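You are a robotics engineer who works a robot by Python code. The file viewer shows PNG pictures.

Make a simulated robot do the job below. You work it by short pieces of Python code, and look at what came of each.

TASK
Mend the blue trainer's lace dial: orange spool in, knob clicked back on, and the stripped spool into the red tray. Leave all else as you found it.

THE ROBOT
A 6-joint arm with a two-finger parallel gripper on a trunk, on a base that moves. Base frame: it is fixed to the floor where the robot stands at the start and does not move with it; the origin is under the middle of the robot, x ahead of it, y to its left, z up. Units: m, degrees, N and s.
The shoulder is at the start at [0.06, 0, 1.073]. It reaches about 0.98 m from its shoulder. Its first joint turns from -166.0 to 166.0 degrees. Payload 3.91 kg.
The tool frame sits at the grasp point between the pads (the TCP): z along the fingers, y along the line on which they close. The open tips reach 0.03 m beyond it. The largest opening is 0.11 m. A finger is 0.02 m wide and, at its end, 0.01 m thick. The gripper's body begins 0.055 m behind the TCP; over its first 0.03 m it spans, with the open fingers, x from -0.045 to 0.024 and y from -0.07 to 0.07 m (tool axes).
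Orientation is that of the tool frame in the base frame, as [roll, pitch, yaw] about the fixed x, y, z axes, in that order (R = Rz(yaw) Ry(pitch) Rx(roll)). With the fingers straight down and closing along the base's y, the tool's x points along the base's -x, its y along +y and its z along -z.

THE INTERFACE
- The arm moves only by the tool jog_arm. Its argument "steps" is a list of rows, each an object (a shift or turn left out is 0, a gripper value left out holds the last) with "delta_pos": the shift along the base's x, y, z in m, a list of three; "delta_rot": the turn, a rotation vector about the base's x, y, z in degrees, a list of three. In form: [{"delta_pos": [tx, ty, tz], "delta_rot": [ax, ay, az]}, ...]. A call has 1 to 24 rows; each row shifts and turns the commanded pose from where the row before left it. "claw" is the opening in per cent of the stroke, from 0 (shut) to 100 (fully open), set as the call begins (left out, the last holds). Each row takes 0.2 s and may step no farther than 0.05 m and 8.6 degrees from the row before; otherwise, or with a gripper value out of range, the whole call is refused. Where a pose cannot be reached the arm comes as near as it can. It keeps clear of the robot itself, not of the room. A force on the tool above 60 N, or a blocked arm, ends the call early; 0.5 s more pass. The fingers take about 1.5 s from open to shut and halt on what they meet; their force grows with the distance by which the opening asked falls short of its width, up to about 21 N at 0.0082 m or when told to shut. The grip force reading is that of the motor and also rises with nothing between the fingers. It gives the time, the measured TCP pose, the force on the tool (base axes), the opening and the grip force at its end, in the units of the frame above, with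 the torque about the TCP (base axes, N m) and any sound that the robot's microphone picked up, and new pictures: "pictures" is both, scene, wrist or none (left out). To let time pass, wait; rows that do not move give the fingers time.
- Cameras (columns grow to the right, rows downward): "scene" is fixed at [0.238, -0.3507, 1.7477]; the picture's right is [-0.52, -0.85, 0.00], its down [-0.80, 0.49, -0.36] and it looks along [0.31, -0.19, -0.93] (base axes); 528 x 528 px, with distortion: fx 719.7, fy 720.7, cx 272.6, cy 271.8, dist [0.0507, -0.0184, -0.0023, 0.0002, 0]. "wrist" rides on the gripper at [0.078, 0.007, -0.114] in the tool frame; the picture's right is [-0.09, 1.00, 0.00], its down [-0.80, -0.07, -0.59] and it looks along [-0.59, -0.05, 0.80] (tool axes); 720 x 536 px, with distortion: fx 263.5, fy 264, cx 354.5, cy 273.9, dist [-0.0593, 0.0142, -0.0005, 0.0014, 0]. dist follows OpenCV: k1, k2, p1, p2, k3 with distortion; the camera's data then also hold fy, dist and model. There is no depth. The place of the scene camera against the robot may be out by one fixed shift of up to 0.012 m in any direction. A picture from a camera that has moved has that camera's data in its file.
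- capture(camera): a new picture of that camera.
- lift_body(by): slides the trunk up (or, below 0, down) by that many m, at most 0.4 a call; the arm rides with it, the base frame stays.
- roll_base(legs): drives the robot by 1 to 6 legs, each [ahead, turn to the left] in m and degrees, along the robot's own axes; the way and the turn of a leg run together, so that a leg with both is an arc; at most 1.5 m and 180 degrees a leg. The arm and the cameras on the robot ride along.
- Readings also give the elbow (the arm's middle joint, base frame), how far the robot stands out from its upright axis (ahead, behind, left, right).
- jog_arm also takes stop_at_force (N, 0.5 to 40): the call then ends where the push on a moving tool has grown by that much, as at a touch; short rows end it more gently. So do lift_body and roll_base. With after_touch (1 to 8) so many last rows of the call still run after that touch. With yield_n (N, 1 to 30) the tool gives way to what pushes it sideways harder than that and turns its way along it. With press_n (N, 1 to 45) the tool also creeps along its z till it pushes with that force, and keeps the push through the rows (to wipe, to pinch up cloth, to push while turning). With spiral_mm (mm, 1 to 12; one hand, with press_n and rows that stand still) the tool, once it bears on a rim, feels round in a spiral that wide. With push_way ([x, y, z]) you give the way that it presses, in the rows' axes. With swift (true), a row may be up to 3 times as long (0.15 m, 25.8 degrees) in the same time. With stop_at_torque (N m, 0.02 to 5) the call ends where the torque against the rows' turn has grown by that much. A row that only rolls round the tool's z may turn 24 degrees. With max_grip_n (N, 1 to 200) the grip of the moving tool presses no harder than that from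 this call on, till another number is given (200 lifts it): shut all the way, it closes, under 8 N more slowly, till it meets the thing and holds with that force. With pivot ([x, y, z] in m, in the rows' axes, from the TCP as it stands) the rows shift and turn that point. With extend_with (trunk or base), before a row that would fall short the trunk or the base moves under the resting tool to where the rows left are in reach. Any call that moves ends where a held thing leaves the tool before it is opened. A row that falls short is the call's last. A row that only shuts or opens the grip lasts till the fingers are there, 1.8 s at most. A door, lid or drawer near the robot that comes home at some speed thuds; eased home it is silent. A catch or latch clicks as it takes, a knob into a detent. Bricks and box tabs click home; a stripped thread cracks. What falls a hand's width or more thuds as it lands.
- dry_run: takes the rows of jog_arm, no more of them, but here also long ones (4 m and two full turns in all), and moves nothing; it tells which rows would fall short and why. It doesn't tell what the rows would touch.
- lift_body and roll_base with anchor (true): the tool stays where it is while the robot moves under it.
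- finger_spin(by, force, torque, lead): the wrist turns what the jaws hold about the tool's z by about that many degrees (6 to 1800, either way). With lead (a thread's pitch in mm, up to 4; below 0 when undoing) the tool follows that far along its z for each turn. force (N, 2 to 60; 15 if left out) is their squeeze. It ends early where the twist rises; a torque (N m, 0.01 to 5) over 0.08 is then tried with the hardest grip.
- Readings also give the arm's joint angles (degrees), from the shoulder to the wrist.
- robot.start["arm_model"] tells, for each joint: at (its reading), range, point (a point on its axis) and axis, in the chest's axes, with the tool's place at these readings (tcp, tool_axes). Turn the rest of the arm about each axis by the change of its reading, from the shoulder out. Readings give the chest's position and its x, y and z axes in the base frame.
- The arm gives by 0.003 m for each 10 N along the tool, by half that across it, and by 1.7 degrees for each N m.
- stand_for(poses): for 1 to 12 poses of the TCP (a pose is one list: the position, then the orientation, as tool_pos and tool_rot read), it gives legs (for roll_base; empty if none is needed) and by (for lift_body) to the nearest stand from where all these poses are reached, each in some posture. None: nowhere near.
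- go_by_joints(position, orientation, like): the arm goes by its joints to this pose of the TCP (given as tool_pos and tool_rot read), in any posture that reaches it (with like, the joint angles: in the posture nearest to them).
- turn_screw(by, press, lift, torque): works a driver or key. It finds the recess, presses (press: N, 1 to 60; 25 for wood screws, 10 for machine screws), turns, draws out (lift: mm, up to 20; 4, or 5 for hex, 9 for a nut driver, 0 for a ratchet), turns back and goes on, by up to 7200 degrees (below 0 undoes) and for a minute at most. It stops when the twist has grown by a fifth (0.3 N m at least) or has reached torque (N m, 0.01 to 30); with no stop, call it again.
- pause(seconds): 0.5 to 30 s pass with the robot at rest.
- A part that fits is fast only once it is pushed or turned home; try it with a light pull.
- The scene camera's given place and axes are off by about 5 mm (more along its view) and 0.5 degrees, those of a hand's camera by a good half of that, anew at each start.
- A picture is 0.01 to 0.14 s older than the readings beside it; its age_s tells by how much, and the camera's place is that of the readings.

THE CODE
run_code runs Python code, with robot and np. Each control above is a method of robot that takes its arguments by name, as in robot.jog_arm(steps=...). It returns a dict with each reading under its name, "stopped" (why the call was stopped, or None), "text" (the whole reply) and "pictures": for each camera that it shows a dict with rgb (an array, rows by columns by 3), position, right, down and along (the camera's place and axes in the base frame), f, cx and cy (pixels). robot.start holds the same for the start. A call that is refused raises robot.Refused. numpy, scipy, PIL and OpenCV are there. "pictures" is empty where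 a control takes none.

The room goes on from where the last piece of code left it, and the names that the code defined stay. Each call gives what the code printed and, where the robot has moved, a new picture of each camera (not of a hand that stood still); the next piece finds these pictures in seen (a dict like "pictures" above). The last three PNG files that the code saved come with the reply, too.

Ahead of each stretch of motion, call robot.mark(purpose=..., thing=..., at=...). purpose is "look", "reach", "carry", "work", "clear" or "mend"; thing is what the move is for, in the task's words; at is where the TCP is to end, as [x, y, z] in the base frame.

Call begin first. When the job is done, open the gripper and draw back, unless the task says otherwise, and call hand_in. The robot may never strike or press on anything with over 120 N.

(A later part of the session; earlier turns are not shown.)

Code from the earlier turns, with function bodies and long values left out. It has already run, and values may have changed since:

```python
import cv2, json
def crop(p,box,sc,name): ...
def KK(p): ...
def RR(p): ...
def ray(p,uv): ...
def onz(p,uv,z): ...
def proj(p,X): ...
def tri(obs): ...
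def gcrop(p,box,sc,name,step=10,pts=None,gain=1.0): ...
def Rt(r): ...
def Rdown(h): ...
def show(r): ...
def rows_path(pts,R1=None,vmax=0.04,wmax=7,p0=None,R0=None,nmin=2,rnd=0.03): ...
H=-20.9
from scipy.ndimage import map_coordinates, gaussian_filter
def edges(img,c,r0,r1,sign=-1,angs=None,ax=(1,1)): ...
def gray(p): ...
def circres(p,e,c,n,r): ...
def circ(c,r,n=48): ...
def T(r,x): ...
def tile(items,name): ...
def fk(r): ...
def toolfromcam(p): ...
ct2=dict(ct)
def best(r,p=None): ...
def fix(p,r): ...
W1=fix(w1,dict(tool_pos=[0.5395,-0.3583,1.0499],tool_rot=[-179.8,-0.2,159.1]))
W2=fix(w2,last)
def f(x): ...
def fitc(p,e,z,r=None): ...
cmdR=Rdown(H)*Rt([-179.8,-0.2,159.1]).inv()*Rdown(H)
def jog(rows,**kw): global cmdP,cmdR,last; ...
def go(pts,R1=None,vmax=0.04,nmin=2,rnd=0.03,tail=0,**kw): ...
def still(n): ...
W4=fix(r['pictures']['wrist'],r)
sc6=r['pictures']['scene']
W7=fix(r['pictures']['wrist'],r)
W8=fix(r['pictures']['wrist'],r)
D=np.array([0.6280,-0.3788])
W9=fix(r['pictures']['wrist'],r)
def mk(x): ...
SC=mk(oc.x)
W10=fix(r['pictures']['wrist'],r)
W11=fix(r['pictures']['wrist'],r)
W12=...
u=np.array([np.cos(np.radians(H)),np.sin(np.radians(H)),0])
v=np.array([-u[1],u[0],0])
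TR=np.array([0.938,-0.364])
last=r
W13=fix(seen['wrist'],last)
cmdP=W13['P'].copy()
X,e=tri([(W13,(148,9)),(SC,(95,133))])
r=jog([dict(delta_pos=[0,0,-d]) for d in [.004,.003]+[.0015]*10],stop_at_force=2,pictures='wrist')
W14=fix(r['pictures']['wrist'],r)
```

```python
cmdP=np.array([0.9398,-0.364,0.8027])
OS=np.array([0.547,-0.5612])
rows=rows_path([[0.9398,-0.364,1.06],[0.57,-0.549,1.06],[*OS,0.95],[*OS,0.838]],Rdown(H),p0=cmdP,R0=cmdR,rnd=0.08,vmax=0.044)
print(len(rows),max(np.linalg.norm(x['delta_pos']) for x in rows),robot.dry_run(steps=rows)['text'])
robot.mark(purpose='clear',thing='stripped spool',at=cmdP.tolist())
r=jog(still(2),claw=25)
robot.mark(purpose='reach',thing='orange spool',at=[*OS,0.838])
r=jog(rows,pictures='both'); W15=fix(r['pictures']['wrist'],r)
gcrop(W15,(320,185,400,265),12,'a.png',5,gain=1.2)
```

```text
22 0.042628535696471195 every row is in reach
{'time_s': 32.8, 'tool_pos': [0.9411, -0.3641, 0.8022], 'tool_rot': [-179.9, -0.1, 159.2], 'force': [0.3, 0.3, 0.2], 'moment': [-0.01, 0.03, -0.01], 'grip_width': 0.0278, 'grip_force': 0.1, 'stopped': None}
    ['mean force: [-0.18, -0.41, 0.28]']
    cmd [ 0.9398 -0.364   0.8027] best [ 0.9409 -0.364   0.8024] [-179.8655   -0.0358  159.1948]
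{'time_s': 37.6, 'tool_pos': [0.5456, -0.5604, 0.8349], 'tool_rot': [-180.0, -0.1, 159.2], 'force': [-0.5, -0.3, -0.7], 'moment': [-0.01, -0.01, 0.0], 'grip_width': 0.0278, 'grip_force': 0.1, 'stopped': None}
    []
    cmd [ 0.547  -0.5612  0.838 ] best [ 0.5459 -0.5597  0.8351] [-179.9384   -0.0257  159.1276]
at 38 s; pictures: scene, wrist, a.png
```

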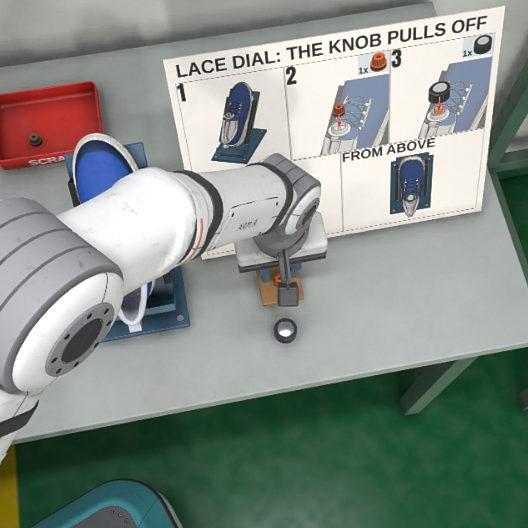

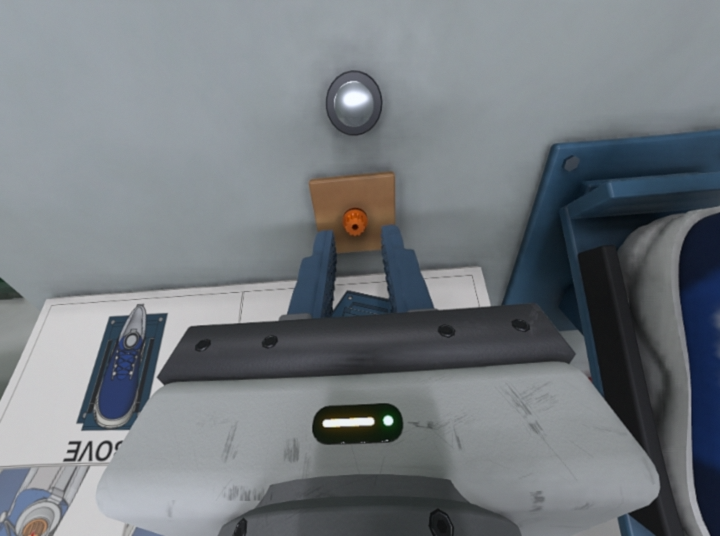

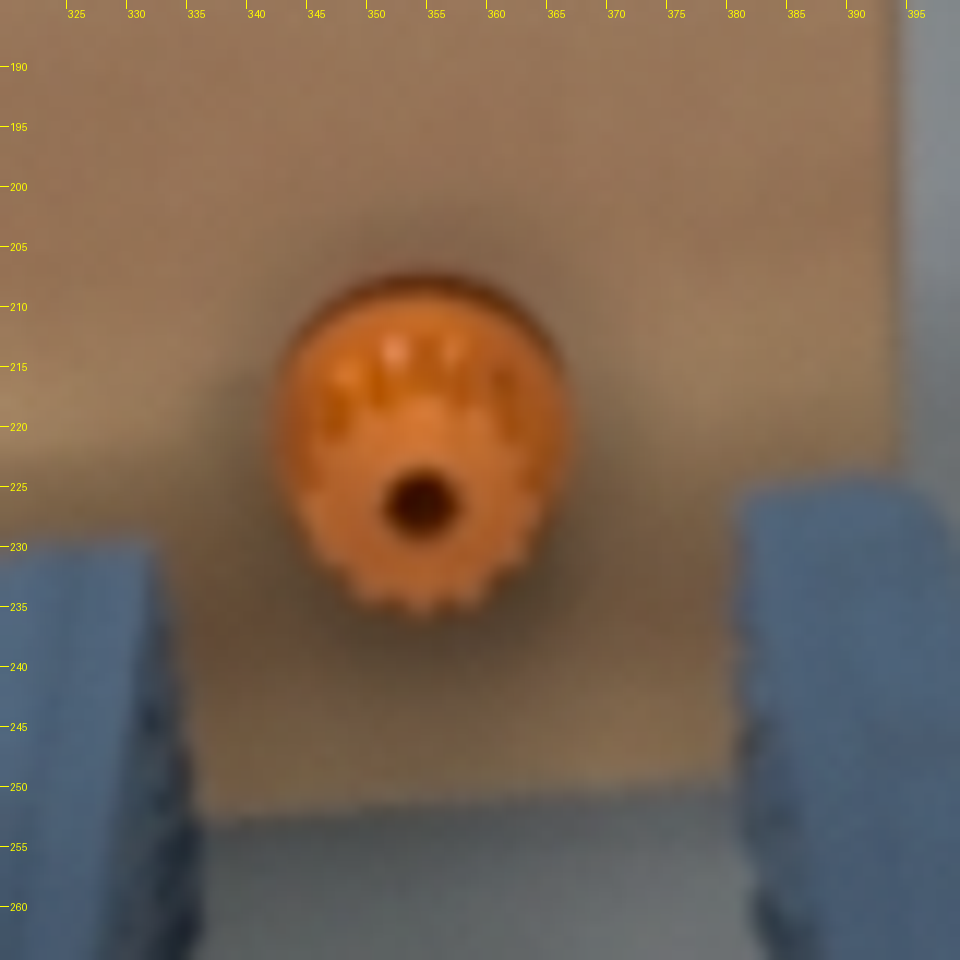

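```python
def hole(p,c,R=6):
    g=p['rgb'].astype(float)[...,0]; g=gaussian_filter(g,.5)
    e=edges(g,c,1.5,R,sign=1,angs=np.arange(0,360,10)); el=cv2.fitEllipse(e.astype(np.float32)); return np.array(el[0]),el[1]
h15=hole(W15,(354.6,226.4));h14=hole(W14,(357.6,245.3));h11=hole(W11,(357.8,246.6));h10=hole(W10,(358.7,246.5));h9=hole(W9,(357.3,225.6));print(h15,h14,h11,h10,h9)
for z in (0.778,0.780,0.782): print(onz(W15,h15[0],z))
print(tri([(W15,h15[0]),(W1,(242.7,221)),(W2,(201.8,162.4)),(W10,hole(W10,(189,176),4)[0]),(W9,hole(W9,(201.5,170.5),4)[0])]))
for z in (0.022,0.023,0.024,0.025): print(onz(ct2,h11[0],z),onz(ct2,h14[0],z))
print('coaster near edge',onz(W7,(360,291),0.761),[onz(W7,(360,296.5),z) for z in (.764,.765,.766)])
print('knob',onz(W15,(354.3,103.5),0.778))
```

```text
(array([354.599 , 226.5607]), (5.531009674072266, 5.857885837554932)) (array([357.8002, 245.1948]), (6.812819957733154, 7.963007926940918)) (array([357.8481, 246.5945]), (6.573790073394775, 7.901450157165527)) (array([358.7165, 246.4569]), (6.632169723510742, 7.929652690887451)) (array([357.4142, 225.6919]), (5.735085487365723, 6.764216423034668))
[ 0.5478 -0.5628  0.778 ]
[ 0.5469 -0.5624  0.78  ]
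[ 0.546 -0.562  0.782]
(array([ 0.5467, -0.5625,  0.7824]), [0.000913817829100407, 0.00034134275642514237, 0.00031608711927246517, 0.00030511306749585334, 0.0005785396164082189])
[0.0012 0.0001 0.022 ] [0.0022 0.0001 0.022 ]
[0.0006 0.     0.023 ] [0.0016 0.0001 0.023 ]
[ 0.    -0.     0.024] [0.001 0.    0.024]
[-0.0006 -0.      0.025 ] [0.0004 0.     0.025 ]
coaster near edge [ 0.5203 -0.5469  0.761 ] [array([ 0.5227, -0.5481,  0.764 ]), array([ 0.5219, -0.5477,  0.765 ]), array([ 0.5211, -0.5474,  0.766 ])]
knob [ 0.4801 -0.5302  0.778 ]
at 38 s; pictures: none, as the robot has not moved
```

```python
cmdP=W15['P'].copy()
robot.mark(purpose='reach',thing='orange spool',at=[0.5465,-0.5622,0.806])
r=go([[0.5465,-0.5620,0.806]],vmax=0.01,pictures='wrist'); W16=fix(r['pictures']['wrist'],r)
h16=hole(W16,(357.6,245.3));print(h16)
for z in (0.023,0.024,0.025,0.026): print(onz(ct2,h16[0],z))
print(tri([(W15,h15[0]),(W16,h16[0])]))
gcrop(W16,(315,200,400,285),12,'a.png',5,gain=1.2)
```

```text
{'time_s': 39.0, 'tool_pos': [0.5476, -0.5628, 0.808], 'tool_rot': [-179.9, -0.1, 159.2], 'force': [-0.6, 0.7, 1.5], 'moment': [0.01, -0.01, 0.02], 'grip_width': 0.0278, 'grip_force': 0.0, 'stopped': None}
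    []
    cmd [ 0.5465 -0.562   0.806 ] best [ 0.548  -0.5626  0.8081] [-179.8257   -0.0539  159.1273]
(array([359.1053, 243.1018]), (6.814520359039307, 7.7602715492248535))
[0.0029 0.001  0.023 ]
[0.0024 0.0009 0.024 ]
[0.0018 0.0009 0.025 ]
[0.0012 0.0009 0.026 ]
(array([ 0.5399, -0.5586,  0.7958]), [0.00040187285401481747, 0.0004018728540149044])
at 39 s; pictures: scene, wrist, a.png
```

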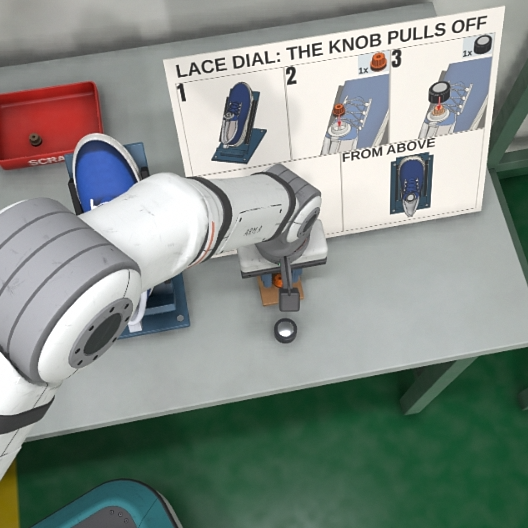

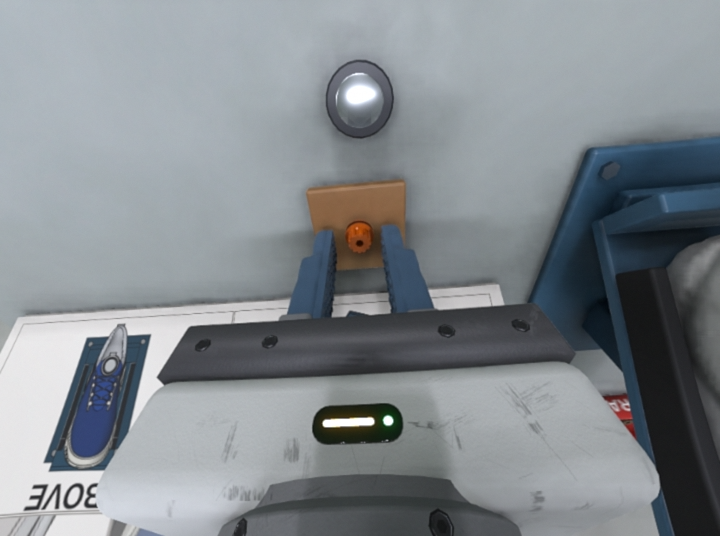

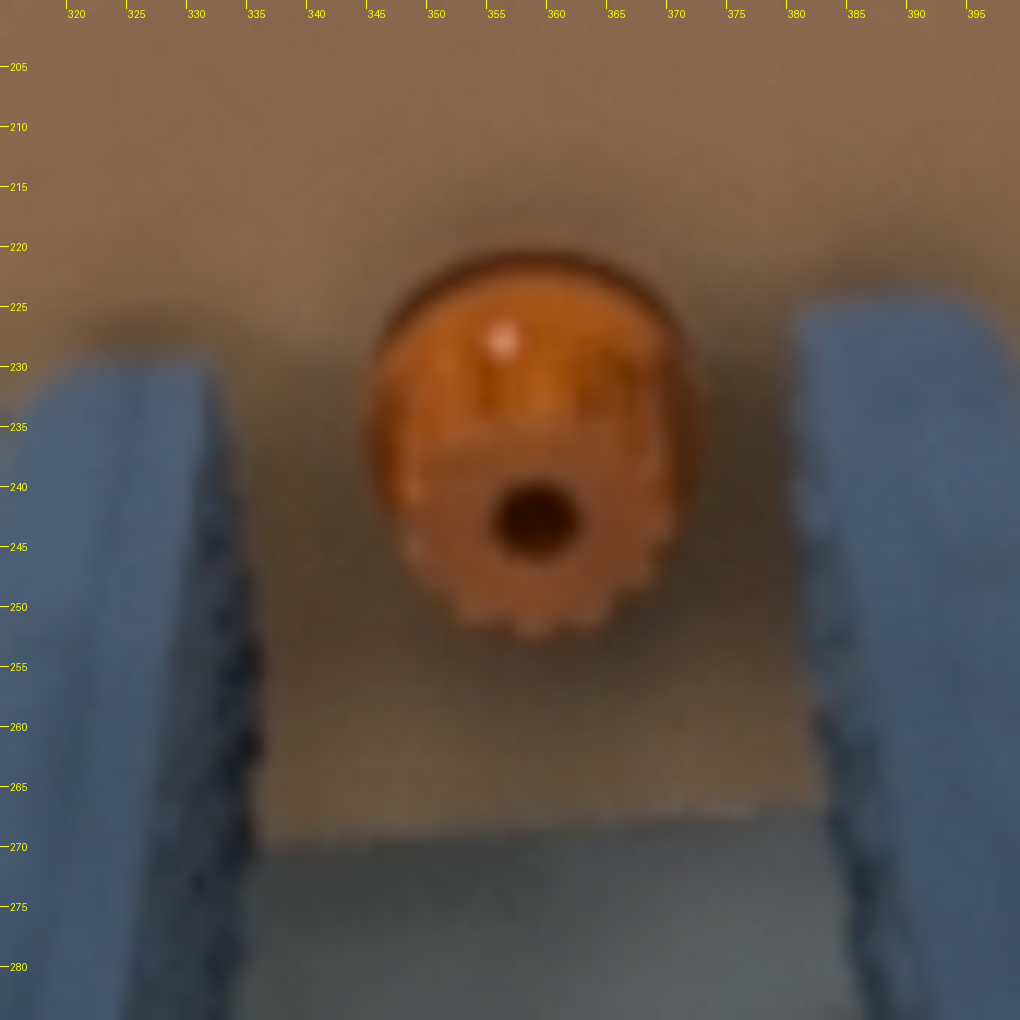

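```python
def cedges(p,c,r,dr,sign,angs=np.arange(0,360,6),img=None):
    g=gray(p) if img is None else img; out=[]
    for a in np.radians(angs):
        t=np.linspace(r-dr,r+dr,121); X=np.array(c)+t[:,None]*np.array([np.cos(a),np.sin(a),0]); uv=proj(p,X)
        vv=map_coordinates(g,[uv[:,1],uv[:,0]],order=3); i=np.argmax(np.gradient(vv)*sign)
        if 2<i<118: out.append(uv[i])
    return np.array(out)
for n,W,c in (('8',W8,(357.8,252.5)),('15',W15,(354.3,103.5)),('16',W16,(359.7,99.5))):
    C=onz(W,c,0.778)
    e=cedges(W,C,0.011,0.002,-1); print(n,W['P'],fitc(W,e,0.778))
    e=cedges(W,C-[0,0,.002],0.016,0.002,1,angs=np.arange(-110,70,5)); print('   outer',fitc(W,e,0.776))
for W in (W15,W16):
    cs=[(308.8,181),(395.2,172.7)] if W is W15 else [(305.8,189.5),(405.2,180.5)]
    print([onz(W,c,0.7665) for c in cs])
print([onz(W16,h16[0],z) for z in (.779,.781,.783)])
```

```text
8 [ 0.4816 -0.5305  0.7938] (array([ 0.4813, -0.5303,  0.011 ]), np.float64(0.11717308589847959))
   outer (array([ 0.4815, -0.5304,  0.016 ]), np.float64(0.10452213954034344))
15 [ 0.5459 -0.5597  0.8351] (array([ 0.4802, -0.531 ,  0.011 ]), np.float64(0.3725046559299338))
   outer (array([ 0.4803, -0.5308,  0.0159]), np.float64(0.049592780799015995))
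16 [ 0.548  -0.5626  0.8081] (array([ 0.4811, -0.5302,  0.011 ]), np.float64(0.15278417459323465))
   outer (array([ 0.4811, -0.5301,  0.016 ]), np.float64(0.055333666573806235))
[array([ 0.5081, -0.5786,  0.7665]), array([ 0.5288, -0.5233,  0.7665])]
[array([ 0.5084, -0.578 ,  0.7665]), array([ 0.5292, -0.523 ,  0.7665])]
[array([ 0.5488, -0.5621,  0.779 ]), array([ 0.5478, -0.5617,  0.781 ]), array([ 0.5467, -0.5612,  0.783 ])]
at 39 s; pictures: none, as the robot has not moved
```

```python
cmdP=np.array([0.5477,-0.5629,0.8083])
r=jog([dict(delta_pos=[-0.0001,0.001,-0.0018])]+still(3),claw=0,pictures='wrist'); W17=fix(r['pictures']['wrist'],r)
h17=hole(W17,(357.6,245.3));print(h17)
gcrop(W17,(315,200,400,285),12,'a.png',5,gain=1.2)
if 0.011<r['grip_width']<0.0155:
    robot.mark(purpose='carry',thing='orange spool',at=[*D,0.9835])
    r=go([[0.5476,-0.5619,1.035],[*D,1.035],[*D,1.022]],rnd=0.07,pictures='both'); W18=fix(r['pictures']['wrist'],r); sc18=r['pictures']['scene']
    gcrop(W18,(315,175,400,275),10,'b.png',5,gain=1.2)
    gcrop(sc18,(80,210,150,280),14,'c.png',5)
```

```text
{'time_s': 39.9, 'tool_pos': [0.5467, -0.5632, 0.8062], 'tool_rot': [-179.9, -0.1, 159.2], 'force': [-0.1, -0.2, -0.3], 'moment': [-0.01, 0.02, 0.03], 'grip_width': 0.0126, 'grip_force': 21.1, 'stopped': None}
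    ['mean force: [0.02, 0.2, 0.02]']
    cmd [ 0.5476 -0.5619  0.8065] best [ 0.547  -0.5626  0.8061] [-179.8574   -0.05    159.1563]
(array([357.5528, 245.4574]), (5.434399127960205, 7.327460289001465))
{'time_s': 42.9, 'tool_pos': [0.6284, -0.3809, 1.0225], 'tool_rot': [-180.0, -0.1, 159.2], 'force': [-0.8, -0.7, -0.5], 'moment': [0.03, -0.03, 0.03], 'grip_width': 0.0126, 'grip_force': 20.9, 'stopped': None}
    []
    cmd [ 0.628  -0.3788  1.022 ] best [ 0.6284 -0.3802  1.0221] [-179.8691   -0.0791  159.1534]
at 43 s; pictures: scene, wrist, a.png, b.png, c.png
```

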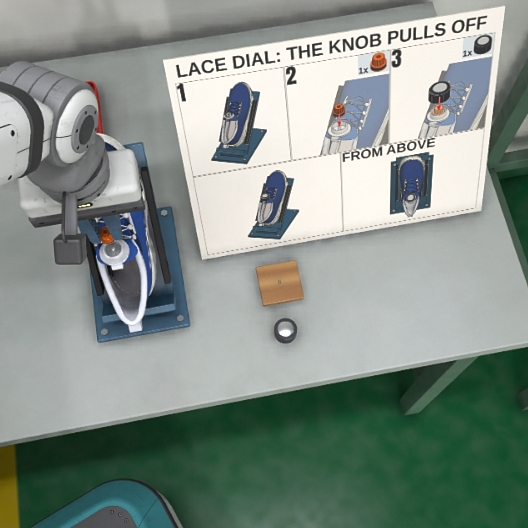

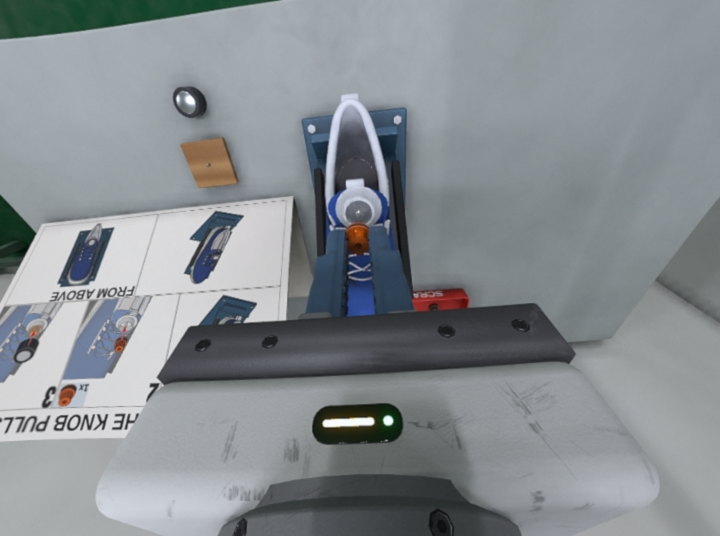

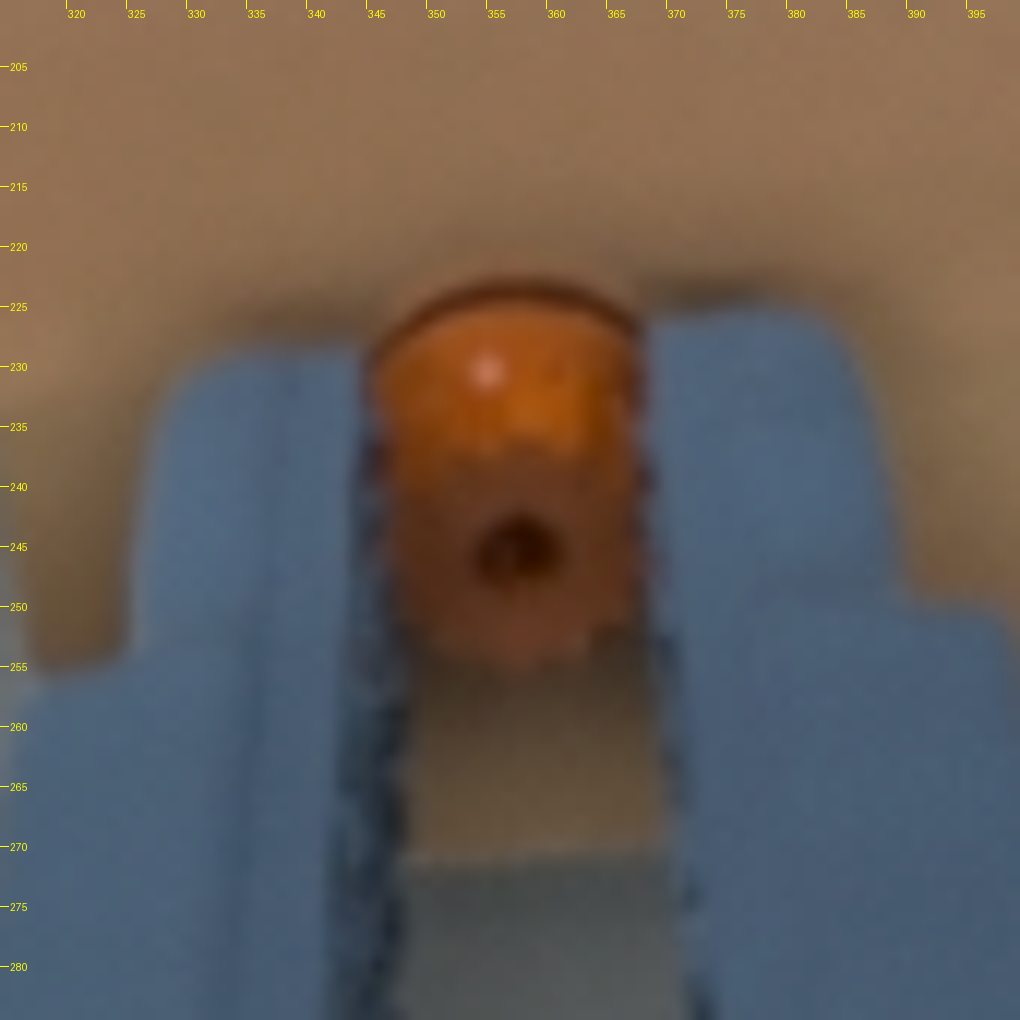

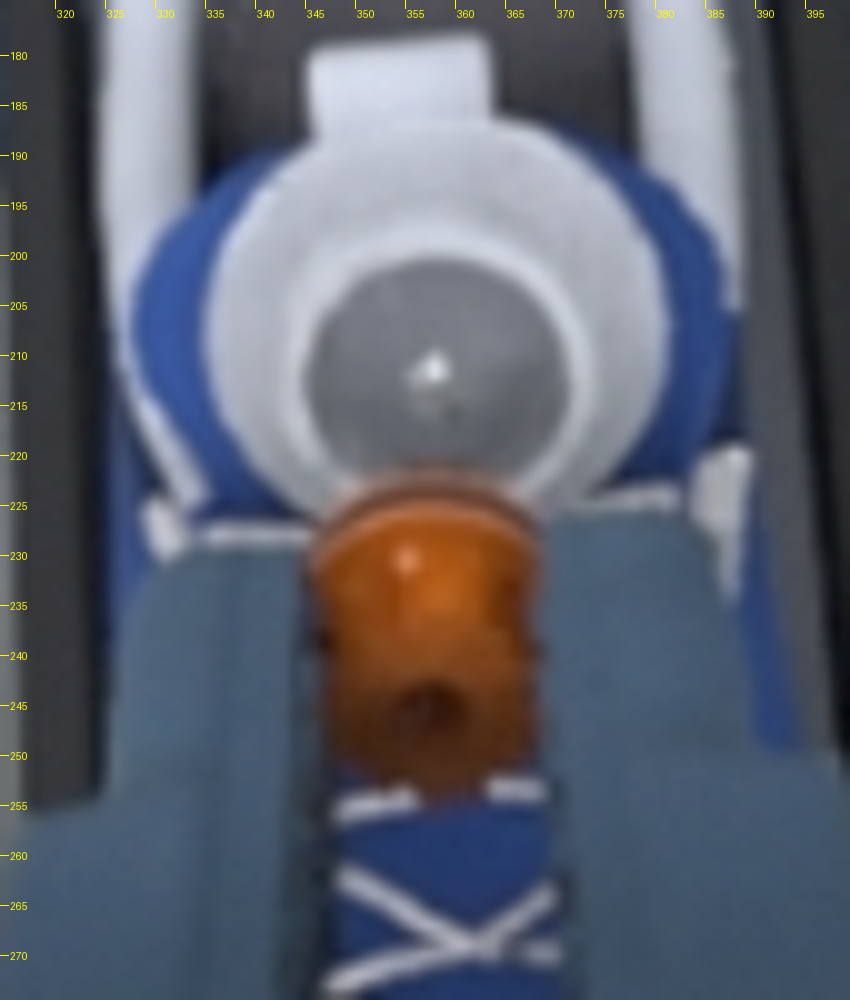

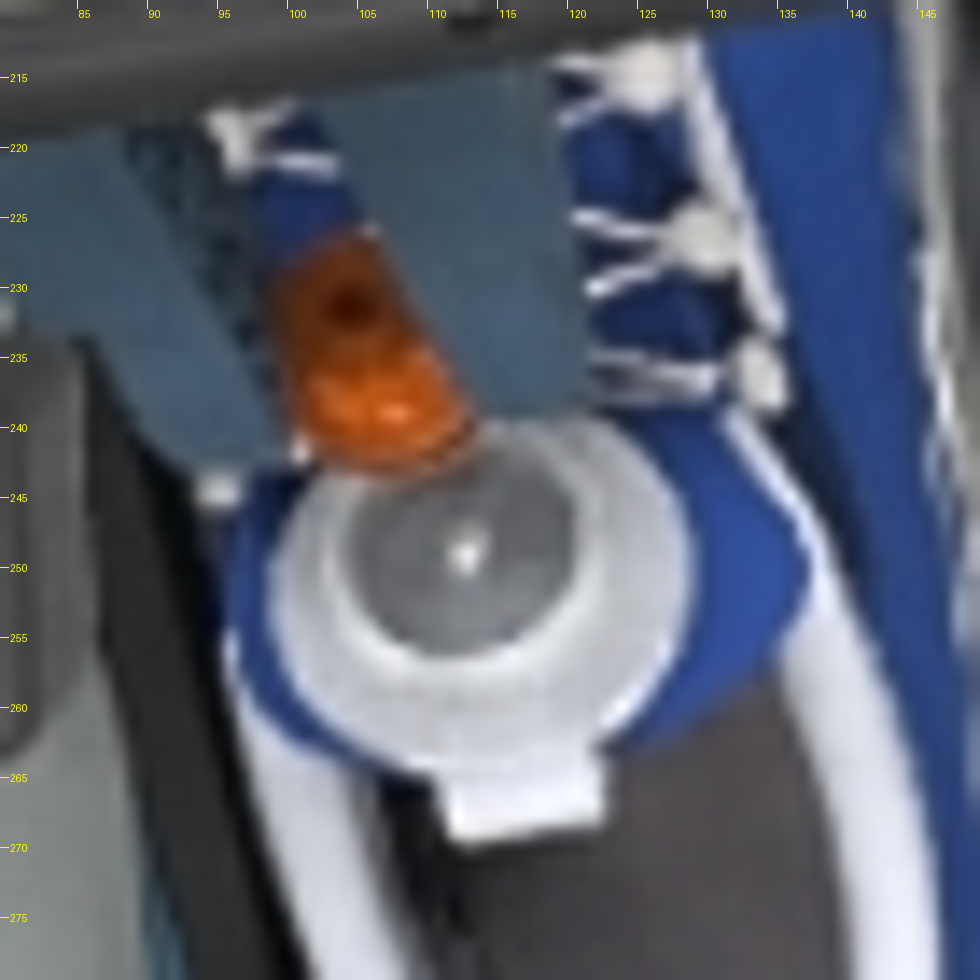

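```python
def housing(W,inner=True):
    C=np.array([*D,0.943])
    ef=cedges(W,C,0.0178,0.0025,-1,angs=np.r_[np.arange(80,135,4),np.arange(184,240,4)],img=gaussian_filter(W['rgb'][...,0].astype(float),.5))
    a=fitc(W,ef,0.943,0.0178)
    out=[a[0][:2],a[1]]
    ax=W['P']+W['R'].apply([0,0,0.035]); out.append(('rel',a[0][:2]-ax[:2]))
    if inner:
        e=cedges(W,[*D,0.952],0.0099,0.002,1,angs=np.arange(60,260,5)); b=fitc(W,e,0.952,0.0099); out+= [b[0][:2],b[1],('rel',b[0][:2]-ax[:2])]
    return out
for n,W in (('9',W9),('10',W10),('11',W11),('12',W12),('18',W18)): print(n,housing(W))
```

```text
9 [array([ 0.628 , -0.3787]), np.float64(0.09683746312936241), ('rel', array([ 0.0008, -0.0006])), array([ 0.6277, -0.3786]), np.float64(0.06539423391320527), ('rel', array([ 0.0005, -0.0005]))]
10 [array([ 0.627 , -0.3788]), np.float64(0.20052883387638865), ('rel', array([-0.0004,  0.0008])), array([ 0.6267, -0.3787]), np.float64(0.25102333841541924), ('rel', array([-0.0007,  0.0009]))]
11 [array([ 0.6271, -0.3791]), np.float64(0.31789545250970613), ('rel', array([-0.0006,  0.0002])), array([ 0.6268, -0.3791]), np.float64(0.35022323972326574), ('rel', array([-0.0009,  0.0002]))]
12 [array([ 0.628 , -0.3788]), np.float64(0.09245192563813803), ('rel', array([-0.0013,  0.0011])), array([ 0.6279, -0.3787]), np.float64(0.0893734331867724), ('rel', array([-0.0015,  0.0012]))]
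18 [array([ 0.6274, -0.3791]), np.float64(0.08875533228301834), ('rel', array([-0.001 ,  0.0012])), array([ 0.6273, -0.379 ]), np.float64(0.06950604877543391), ('rel', array([-0.0011,  0.0012]))]
at 43 s; pictures: none, as the robot has not moved
```

```python
r=go([cmdP+[-0.0008,0.0011,-0.012],cmdP+[-0.0008,0.0011,-0.023]],vmax=0.008,pictures='wrist'); W19=fix(r['pictures']['wrist'],r)
print(housing(W19,False))
gcrop(W19,(315,185,400,275),11,'a.png',5,gain=1.2)
```

```text
{'time_s': 44.1, 'tool_pos': [0.6265, -0.3794, 0.9991], 'tool_rot': [-180.0, -0.1, 159.2], 'force': [0.2, -0.3, -0.3], 'moment': [0.02, -0.01, 0.04], 'grip_width': 0.0126, 'grip_force': 21.4, 'stopped': None}
    []
    cmd [ 0.6272 -0.3777  0.999 ] best [ 0.6268 -0.379   0.9992] [-179.9185   -0.0405  159.1224]
[array([ 0.6268, -0.3784]), np.float64(0.10922080496218665), ('rel', array([0.0001, 0.0007]))]
at 44 s; pictures: scene, wrist, a.png
```

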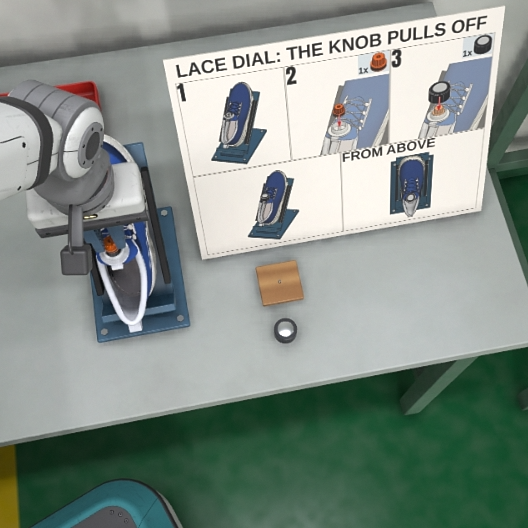

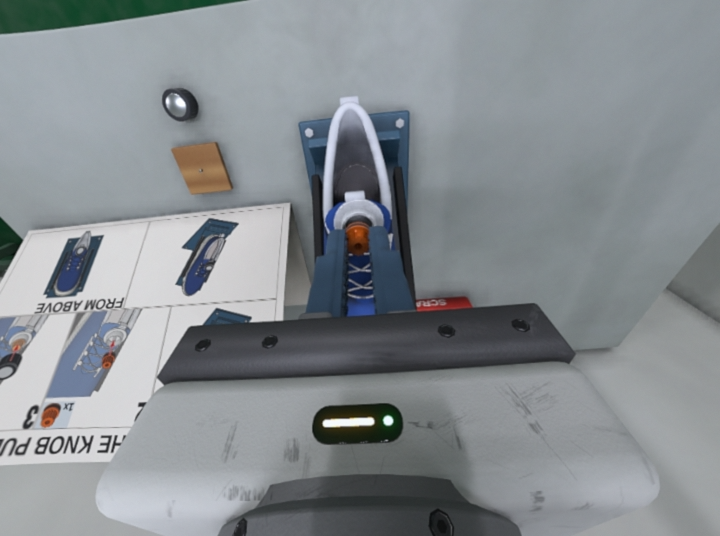

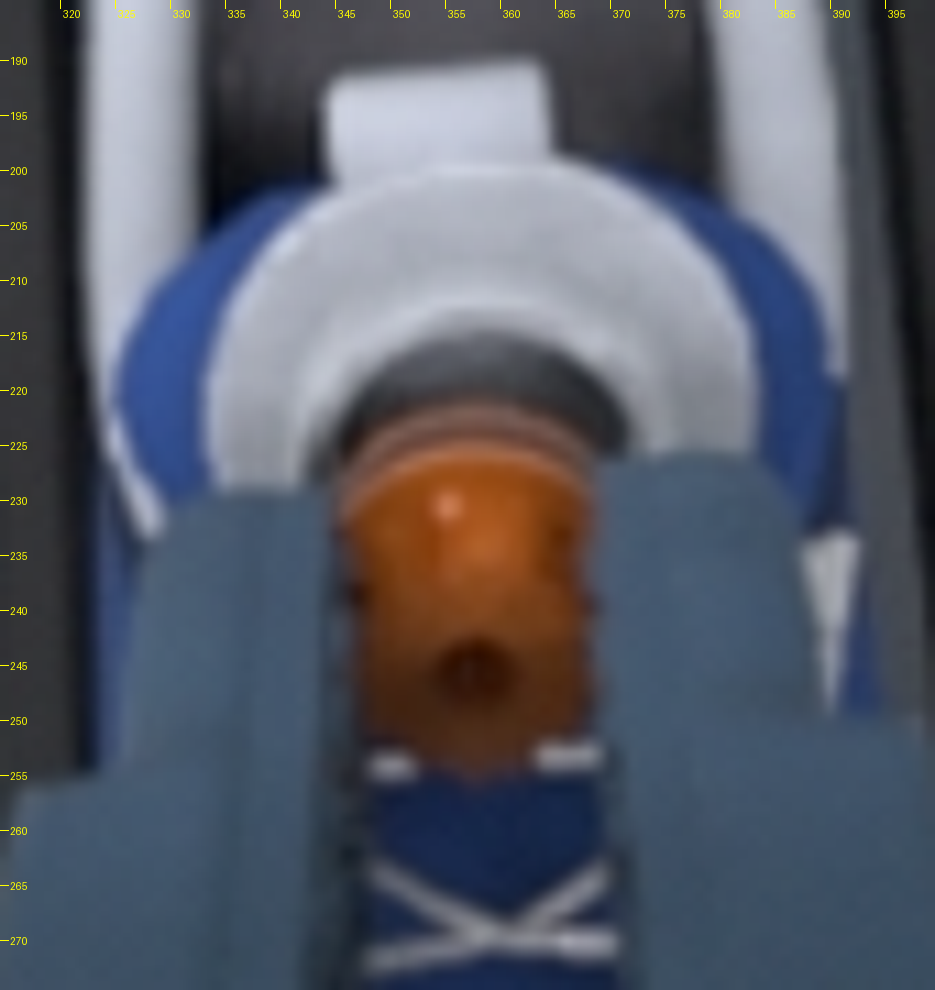

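```python
cXY=cmdP[:2]+[0.0002,0.0007]
rows=[dict(delta_pos=[0.0002,0.0007,-.002])]+[dict(delta_pos=[0,0,-d]) for d in [.002]+[.0015]*10]
r=jog(rows,stop_at_force=3,pictures='both'); W20=fix(r['pictures']['wrist'],r)
print(housing(W20,False),hole(W20,(357.6,245.3)))
gcrop(W20,(315,200,400,285),12,'a.png',5,gain=1.2)
gcrop(r['pictures']['scene'],(80,215,150,285),14,'b.png',5)
```

```text
{'time_s': 47.2, 'tool_pos': [0.6275, -0.3782, 0.9827], 'tool_rot': [-179.9, -0.1, 159.2], 'force': [-0.4, 0.0, 0.2], 'moment': [0.0, 0.02, 0.0], 'grip_width': 0.0126, 'grip_force': 21.0, 'stopped': "stopped in row 12: the force on the tool changed by as much as was asked; the commanded pose now lies on the row's line, as far along as the tool got"}
    ["stopped in row 12: the force on the tool changed by as much as was asked; the commanded pose now lies on the row's line, as far along as the tool got"]
    cmd [ 0.6274 -0.377   0.98  ] best [ 0.6276 -0.3781  0.9827] [-179.8187   -0.0265  159.1731]
[array([ 0.6273, -0.3782]), np.float64(0.14205735390435567), ('rel', array([-0.0003, -0.    ]))] (array([357.613 , 245.8738]), (6.443559646606445, 7.37578010559082))
at 47 s; pictures: scene, wrist, a.png, b.png
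```

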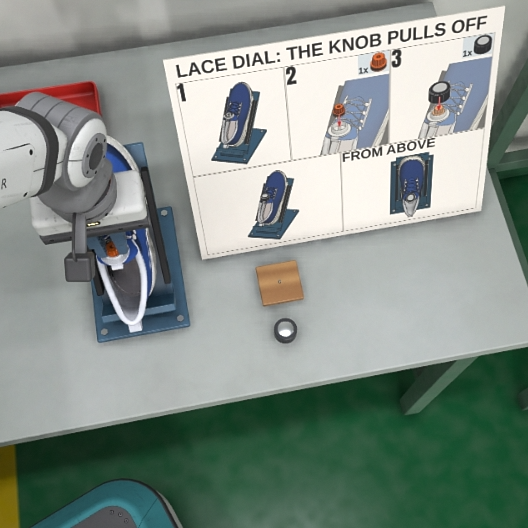

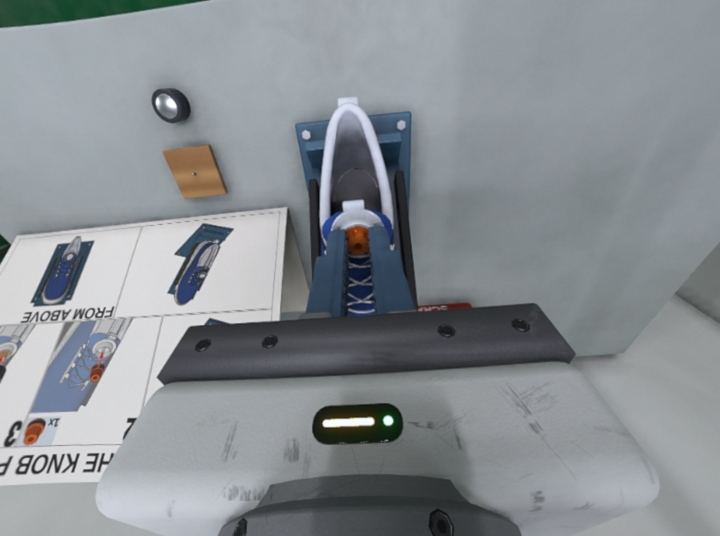

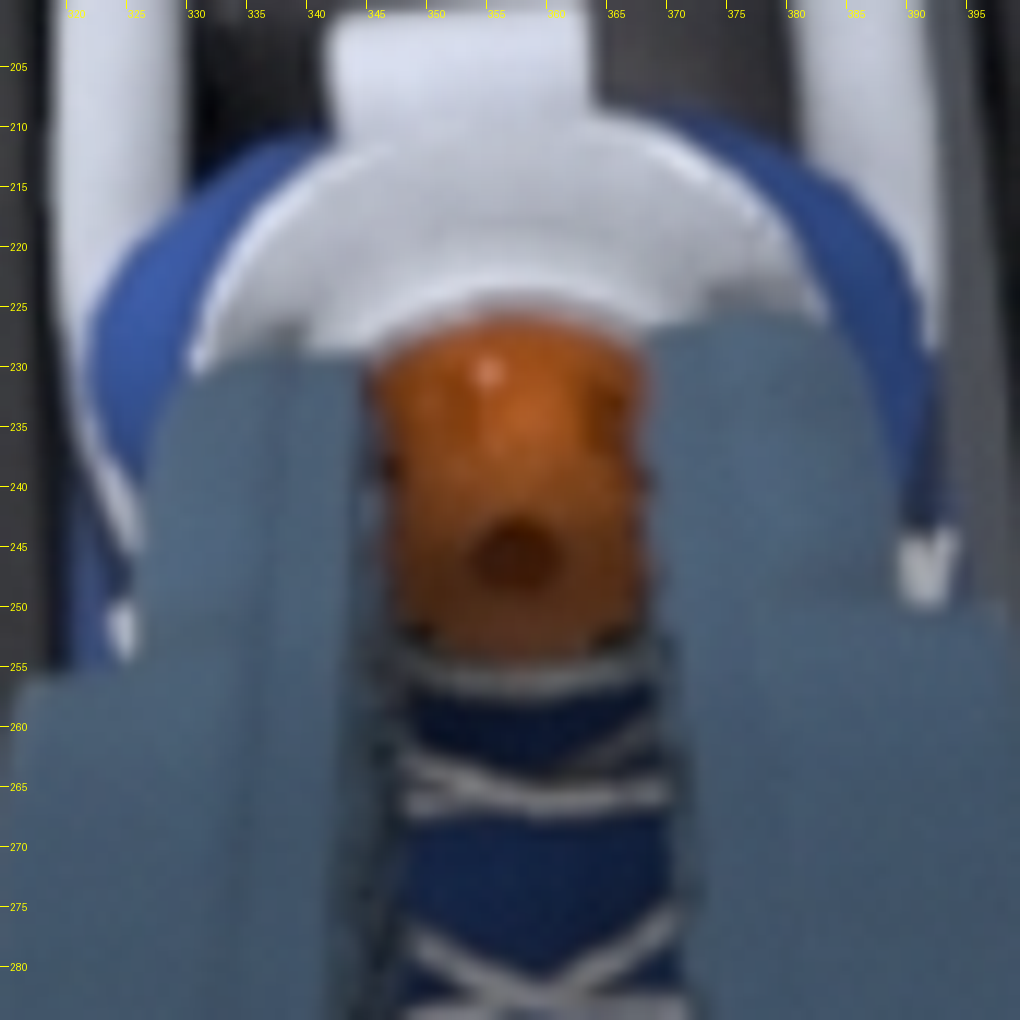

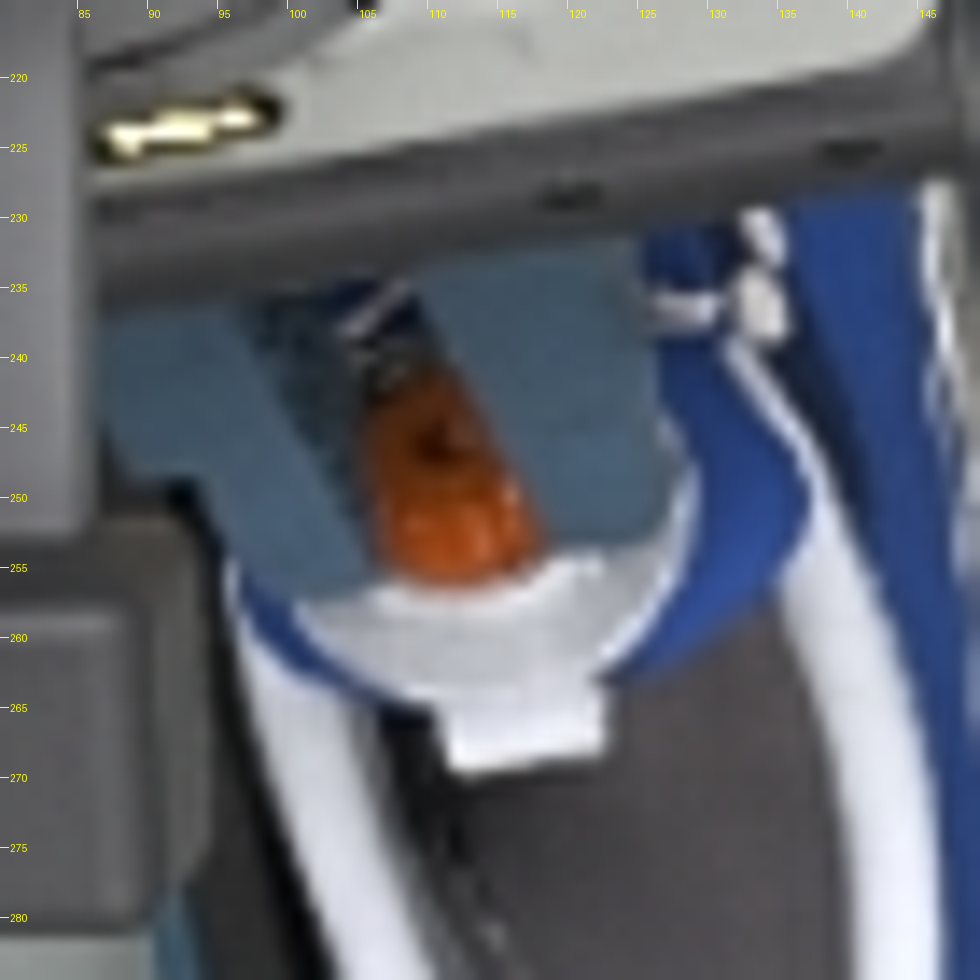

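```python
cmdP=np.array([0.6274,-0.3780,0.9827])
robot.mark(purpose='clear',thing='orange spool',at=cmdP.tolist())
r=jog(still(2),claw=42,pictures='wrist'); W21=fix(r['pictures']['wrist'],r)
gcrop(W21,(315,200,400,285),12,'a.png',5,gain=1.2)
KP=np.array([0.4810,-0.5303])
robot.mark(purpose='reach',thing='knob',at=[*KP,0.794])
r=go([[0.6274,-0.3780,1.035],[0.53,-0.48,1.02],[*KP,0.94],[*KP,0.825]],rnd=0.05,pictures='both'); W22=fix(r['pictures']['wrist'],r); sc22=r['pictures']['scene']
def knobfit(W,C):
    C=np.array(C,float)
    for i in range(2):
        e=cedges(W,C,0.011,0.0022,-1); a=fitc(W,e,C[2]); C[:2]=a[0][:2]
    return a
print(knobfit(W22,[*KP,0.778]))
k=dict(step=5)
tile([(sc6,(90,228,138,274),13,k),(sc22,(90,228,138,274),13,k)],'b.png')
```

```text
{'time_s': 48.5, 'tool_pos': [0.6276, -0.3782, 0.9825], 'tool_rot': [-179.9, -0.1, 159.2], 'force': [0.2, 0.1, 0.4], 'moment': [0.01, 0.0, 0.01], 'grip_width': 0.0467, 'grip_force': 0.0, 'stopped': None}
    ['mean force: [-0.21, -0.15, 0.56]']
    cmd [ 0.6274 -0.378   0.9827] best [ 0.6277 -0.3781  0.9826] [-179.8201   -0.0316  159.1724]
{'time_s': 51.4, 'tool_pos': [0.4826, -0.5301, 0.8227], 'tool_rot': [-179.9, -0.1, 159.2], 'force': [-0.1, 0.0, 0.3], 'moment': [-0.02, 0.0, -0.03], 'grip_width': 0.0467, 'grip_force': 0.1, 'stopped': None}
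    []
    cmd [ 0.481  -0.5303  0.825 ] best [ 0.4823 -0.5298  0.823 ] [-179.8546    0.0075  159.1522]
(array([ 0.4813, -0.53  ,  0.011 ]), np.float64(0.14891356560746036))
at 51 s; pictures: scene, wrist, a.png, b.png
```

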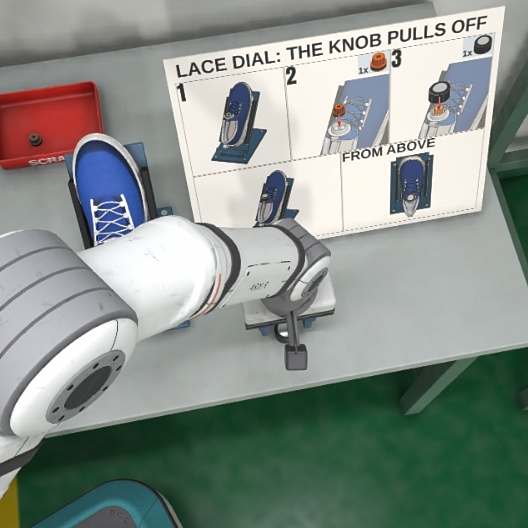

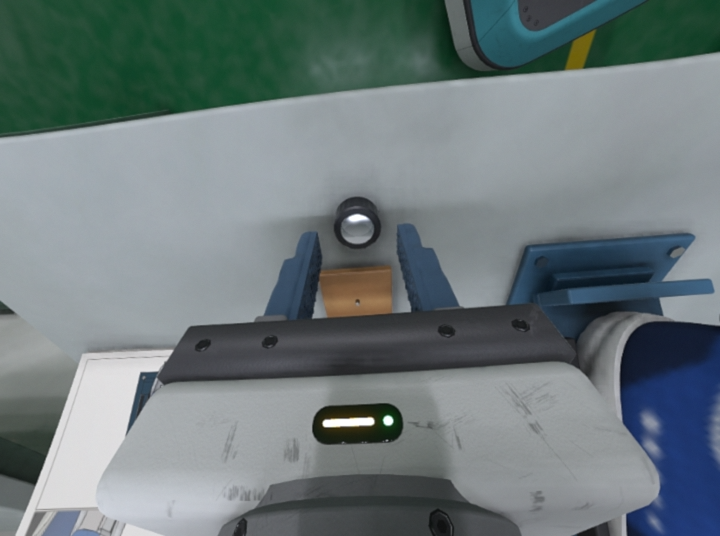

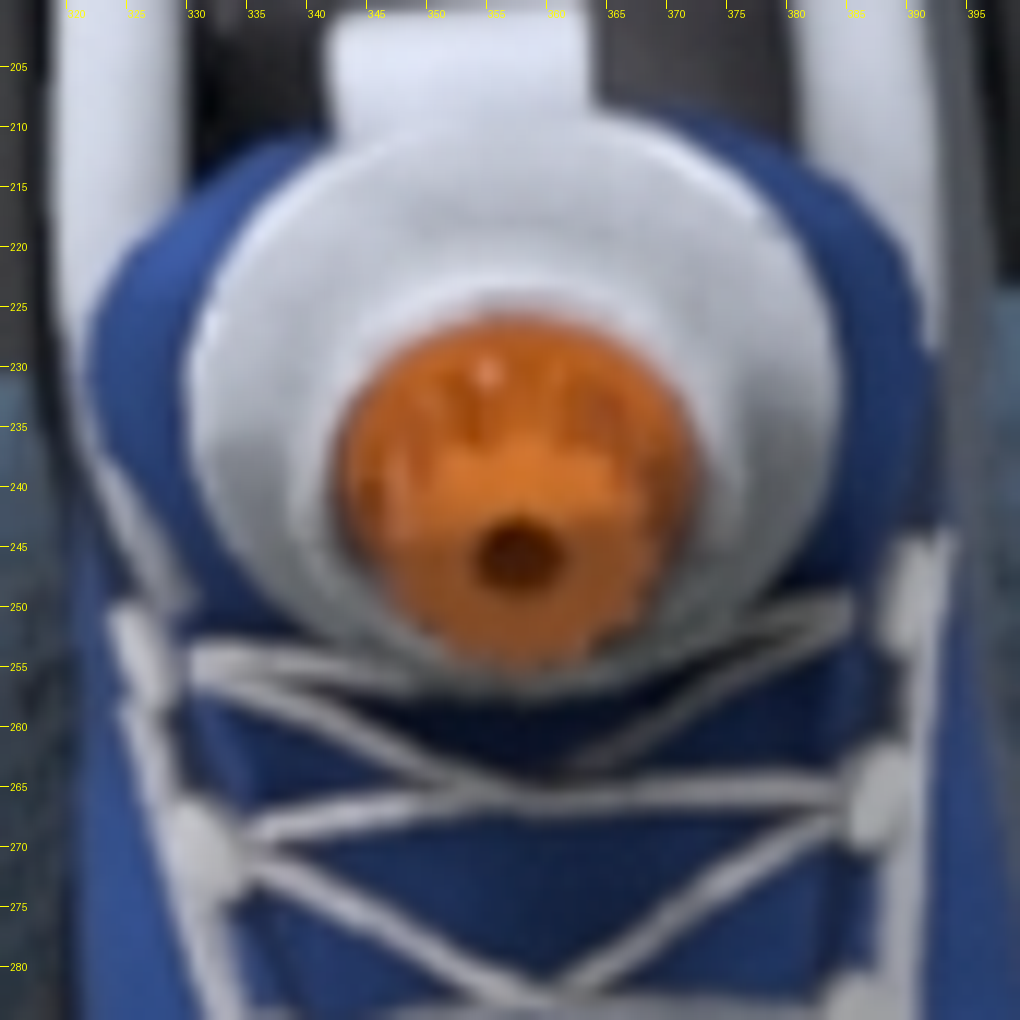

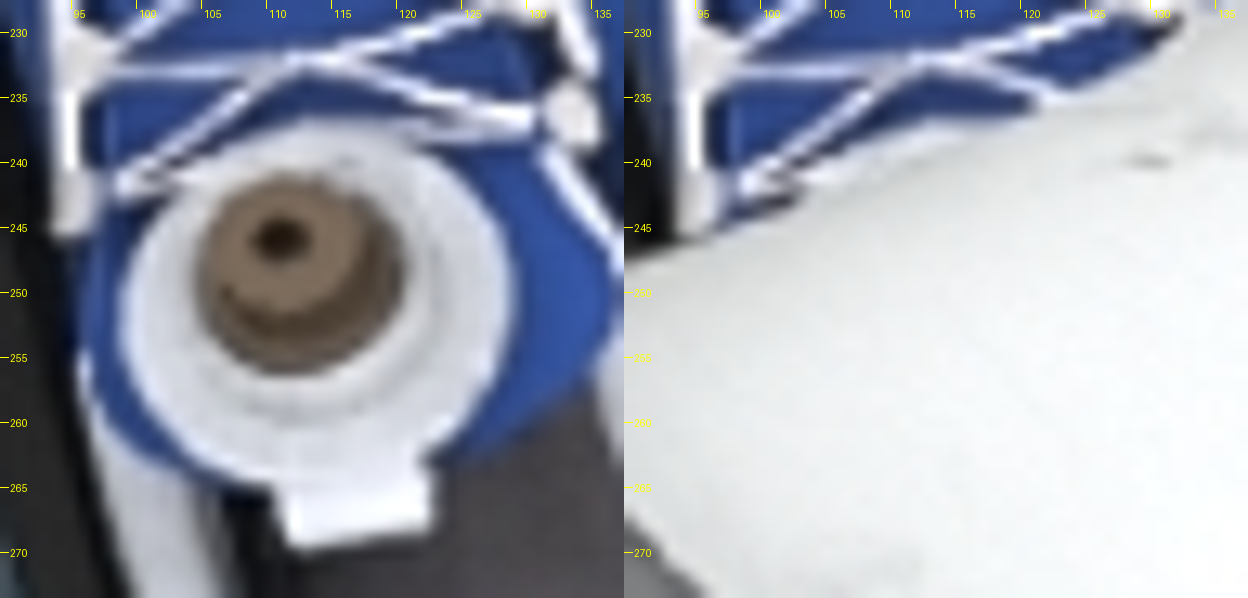

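```python
r=go([[0.4806,-0.5303,0.7945]],vmax=0.01)
r=jog(still(3),claw=0,pictures='wrist'); W23=fix(r['pictures']['wrist'],r)
kf=knobfit(W23,[*KP,0.778]); ktool=W23['R'].inv().apply(np.r_[kf[0][:2],0.778]-W23['P']); print(kf,ktool)
print('before',W4['R'].inv().apply(np.r_[knobfit(W4,[*D,0.963])[0][:2],0.963]-W4['P']))
if 0.029<r['grip_width']<0.033:
    robot.mark(purpose='carry',thing='knob',at=[0.6274,-0.378,1.005])
    r=go([[0.4806,-0.5303,0.96],[0.55,-0.46,1.035],[0.6274,-0.378,1.03],[0.6274,-0.378,1.005]],rnd=0.06,pictures='both'); W24=fix(r['pictures']['wrist'],r)
    print(housing(W24,False))
    gcrop(W24,(305,180,410,285),10,'a.png',5,gain=1.2)
    gcrop(r['pictures']['scene'],(80,210,150,280),14,'b.png',5)
```

```text
{'time_s': 52.8, 'tool_pos': [0.4794, -0.5313, 0.7928], 'tool_rot': [-180.0, -0.1, 159.2], 'force': [-0.4, -0.4, -0.6], 'moment': [0.0, -0.01, -0.01], 'grip_width': 0.0467, 'grip_force': 0.1, 'stopped': None}
    []
    cmd [ 0.4806 -0.5303  0.7945] best [ 0.4795 -0.5304  0.7929] [-179.9562   -0.0545  159.1427]
{'time_s': 54.2, 'tool_pos': [0.4794, -0.5315, 0.7929], 'tool_rot': [-180.0, -0.1, 159.2], 'force': [0.2, 0.3, 0.1], 'moment': [0.02, -0.01, 0.0], 'grip_width': 0.031, 'grip_force': 21.0, 'stopped': None}
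    ['mean force: [-0.14, 0.05, -0.15]']
    cmd [ 0.4806 -0.5303  0.7945] best [ 0.4798 -0.5307  0.7929] [-179.8509   -0.0222  159.1574]
(array([ 0.4808, -0.531 ,  0.011 ]), np.float64(0.11161433301962477)) [-0.0011  0.0001  0.0149]
before [0.0002 0.     0.0161]
{'time_s': 57.2, 'tool_pos': [0.6264, -0.3771, 1.0027], 'tool_rot': [-180.0, -0.1, 159.2], 'force': [0.2, 0.5, -0.3], 'moment': [0.03, -0.02, 0.0], 'grip_width': 0.031, 'grip_force': 20.8, 'stopped': None}
    []
    cmd [ 0.6274 -0.378   1.005 ] best [ 0.6266 -0.3768  1.003 ] [-179.9471   -0.0841  159.1003]
[array([ 0.6267, -0.378 ]), np.float64(0.10888015405643056), ('rel', array([ 0.0002, -0.0012]))]
at 57 s; pictures: scene, wrist, a.png, b.png
```

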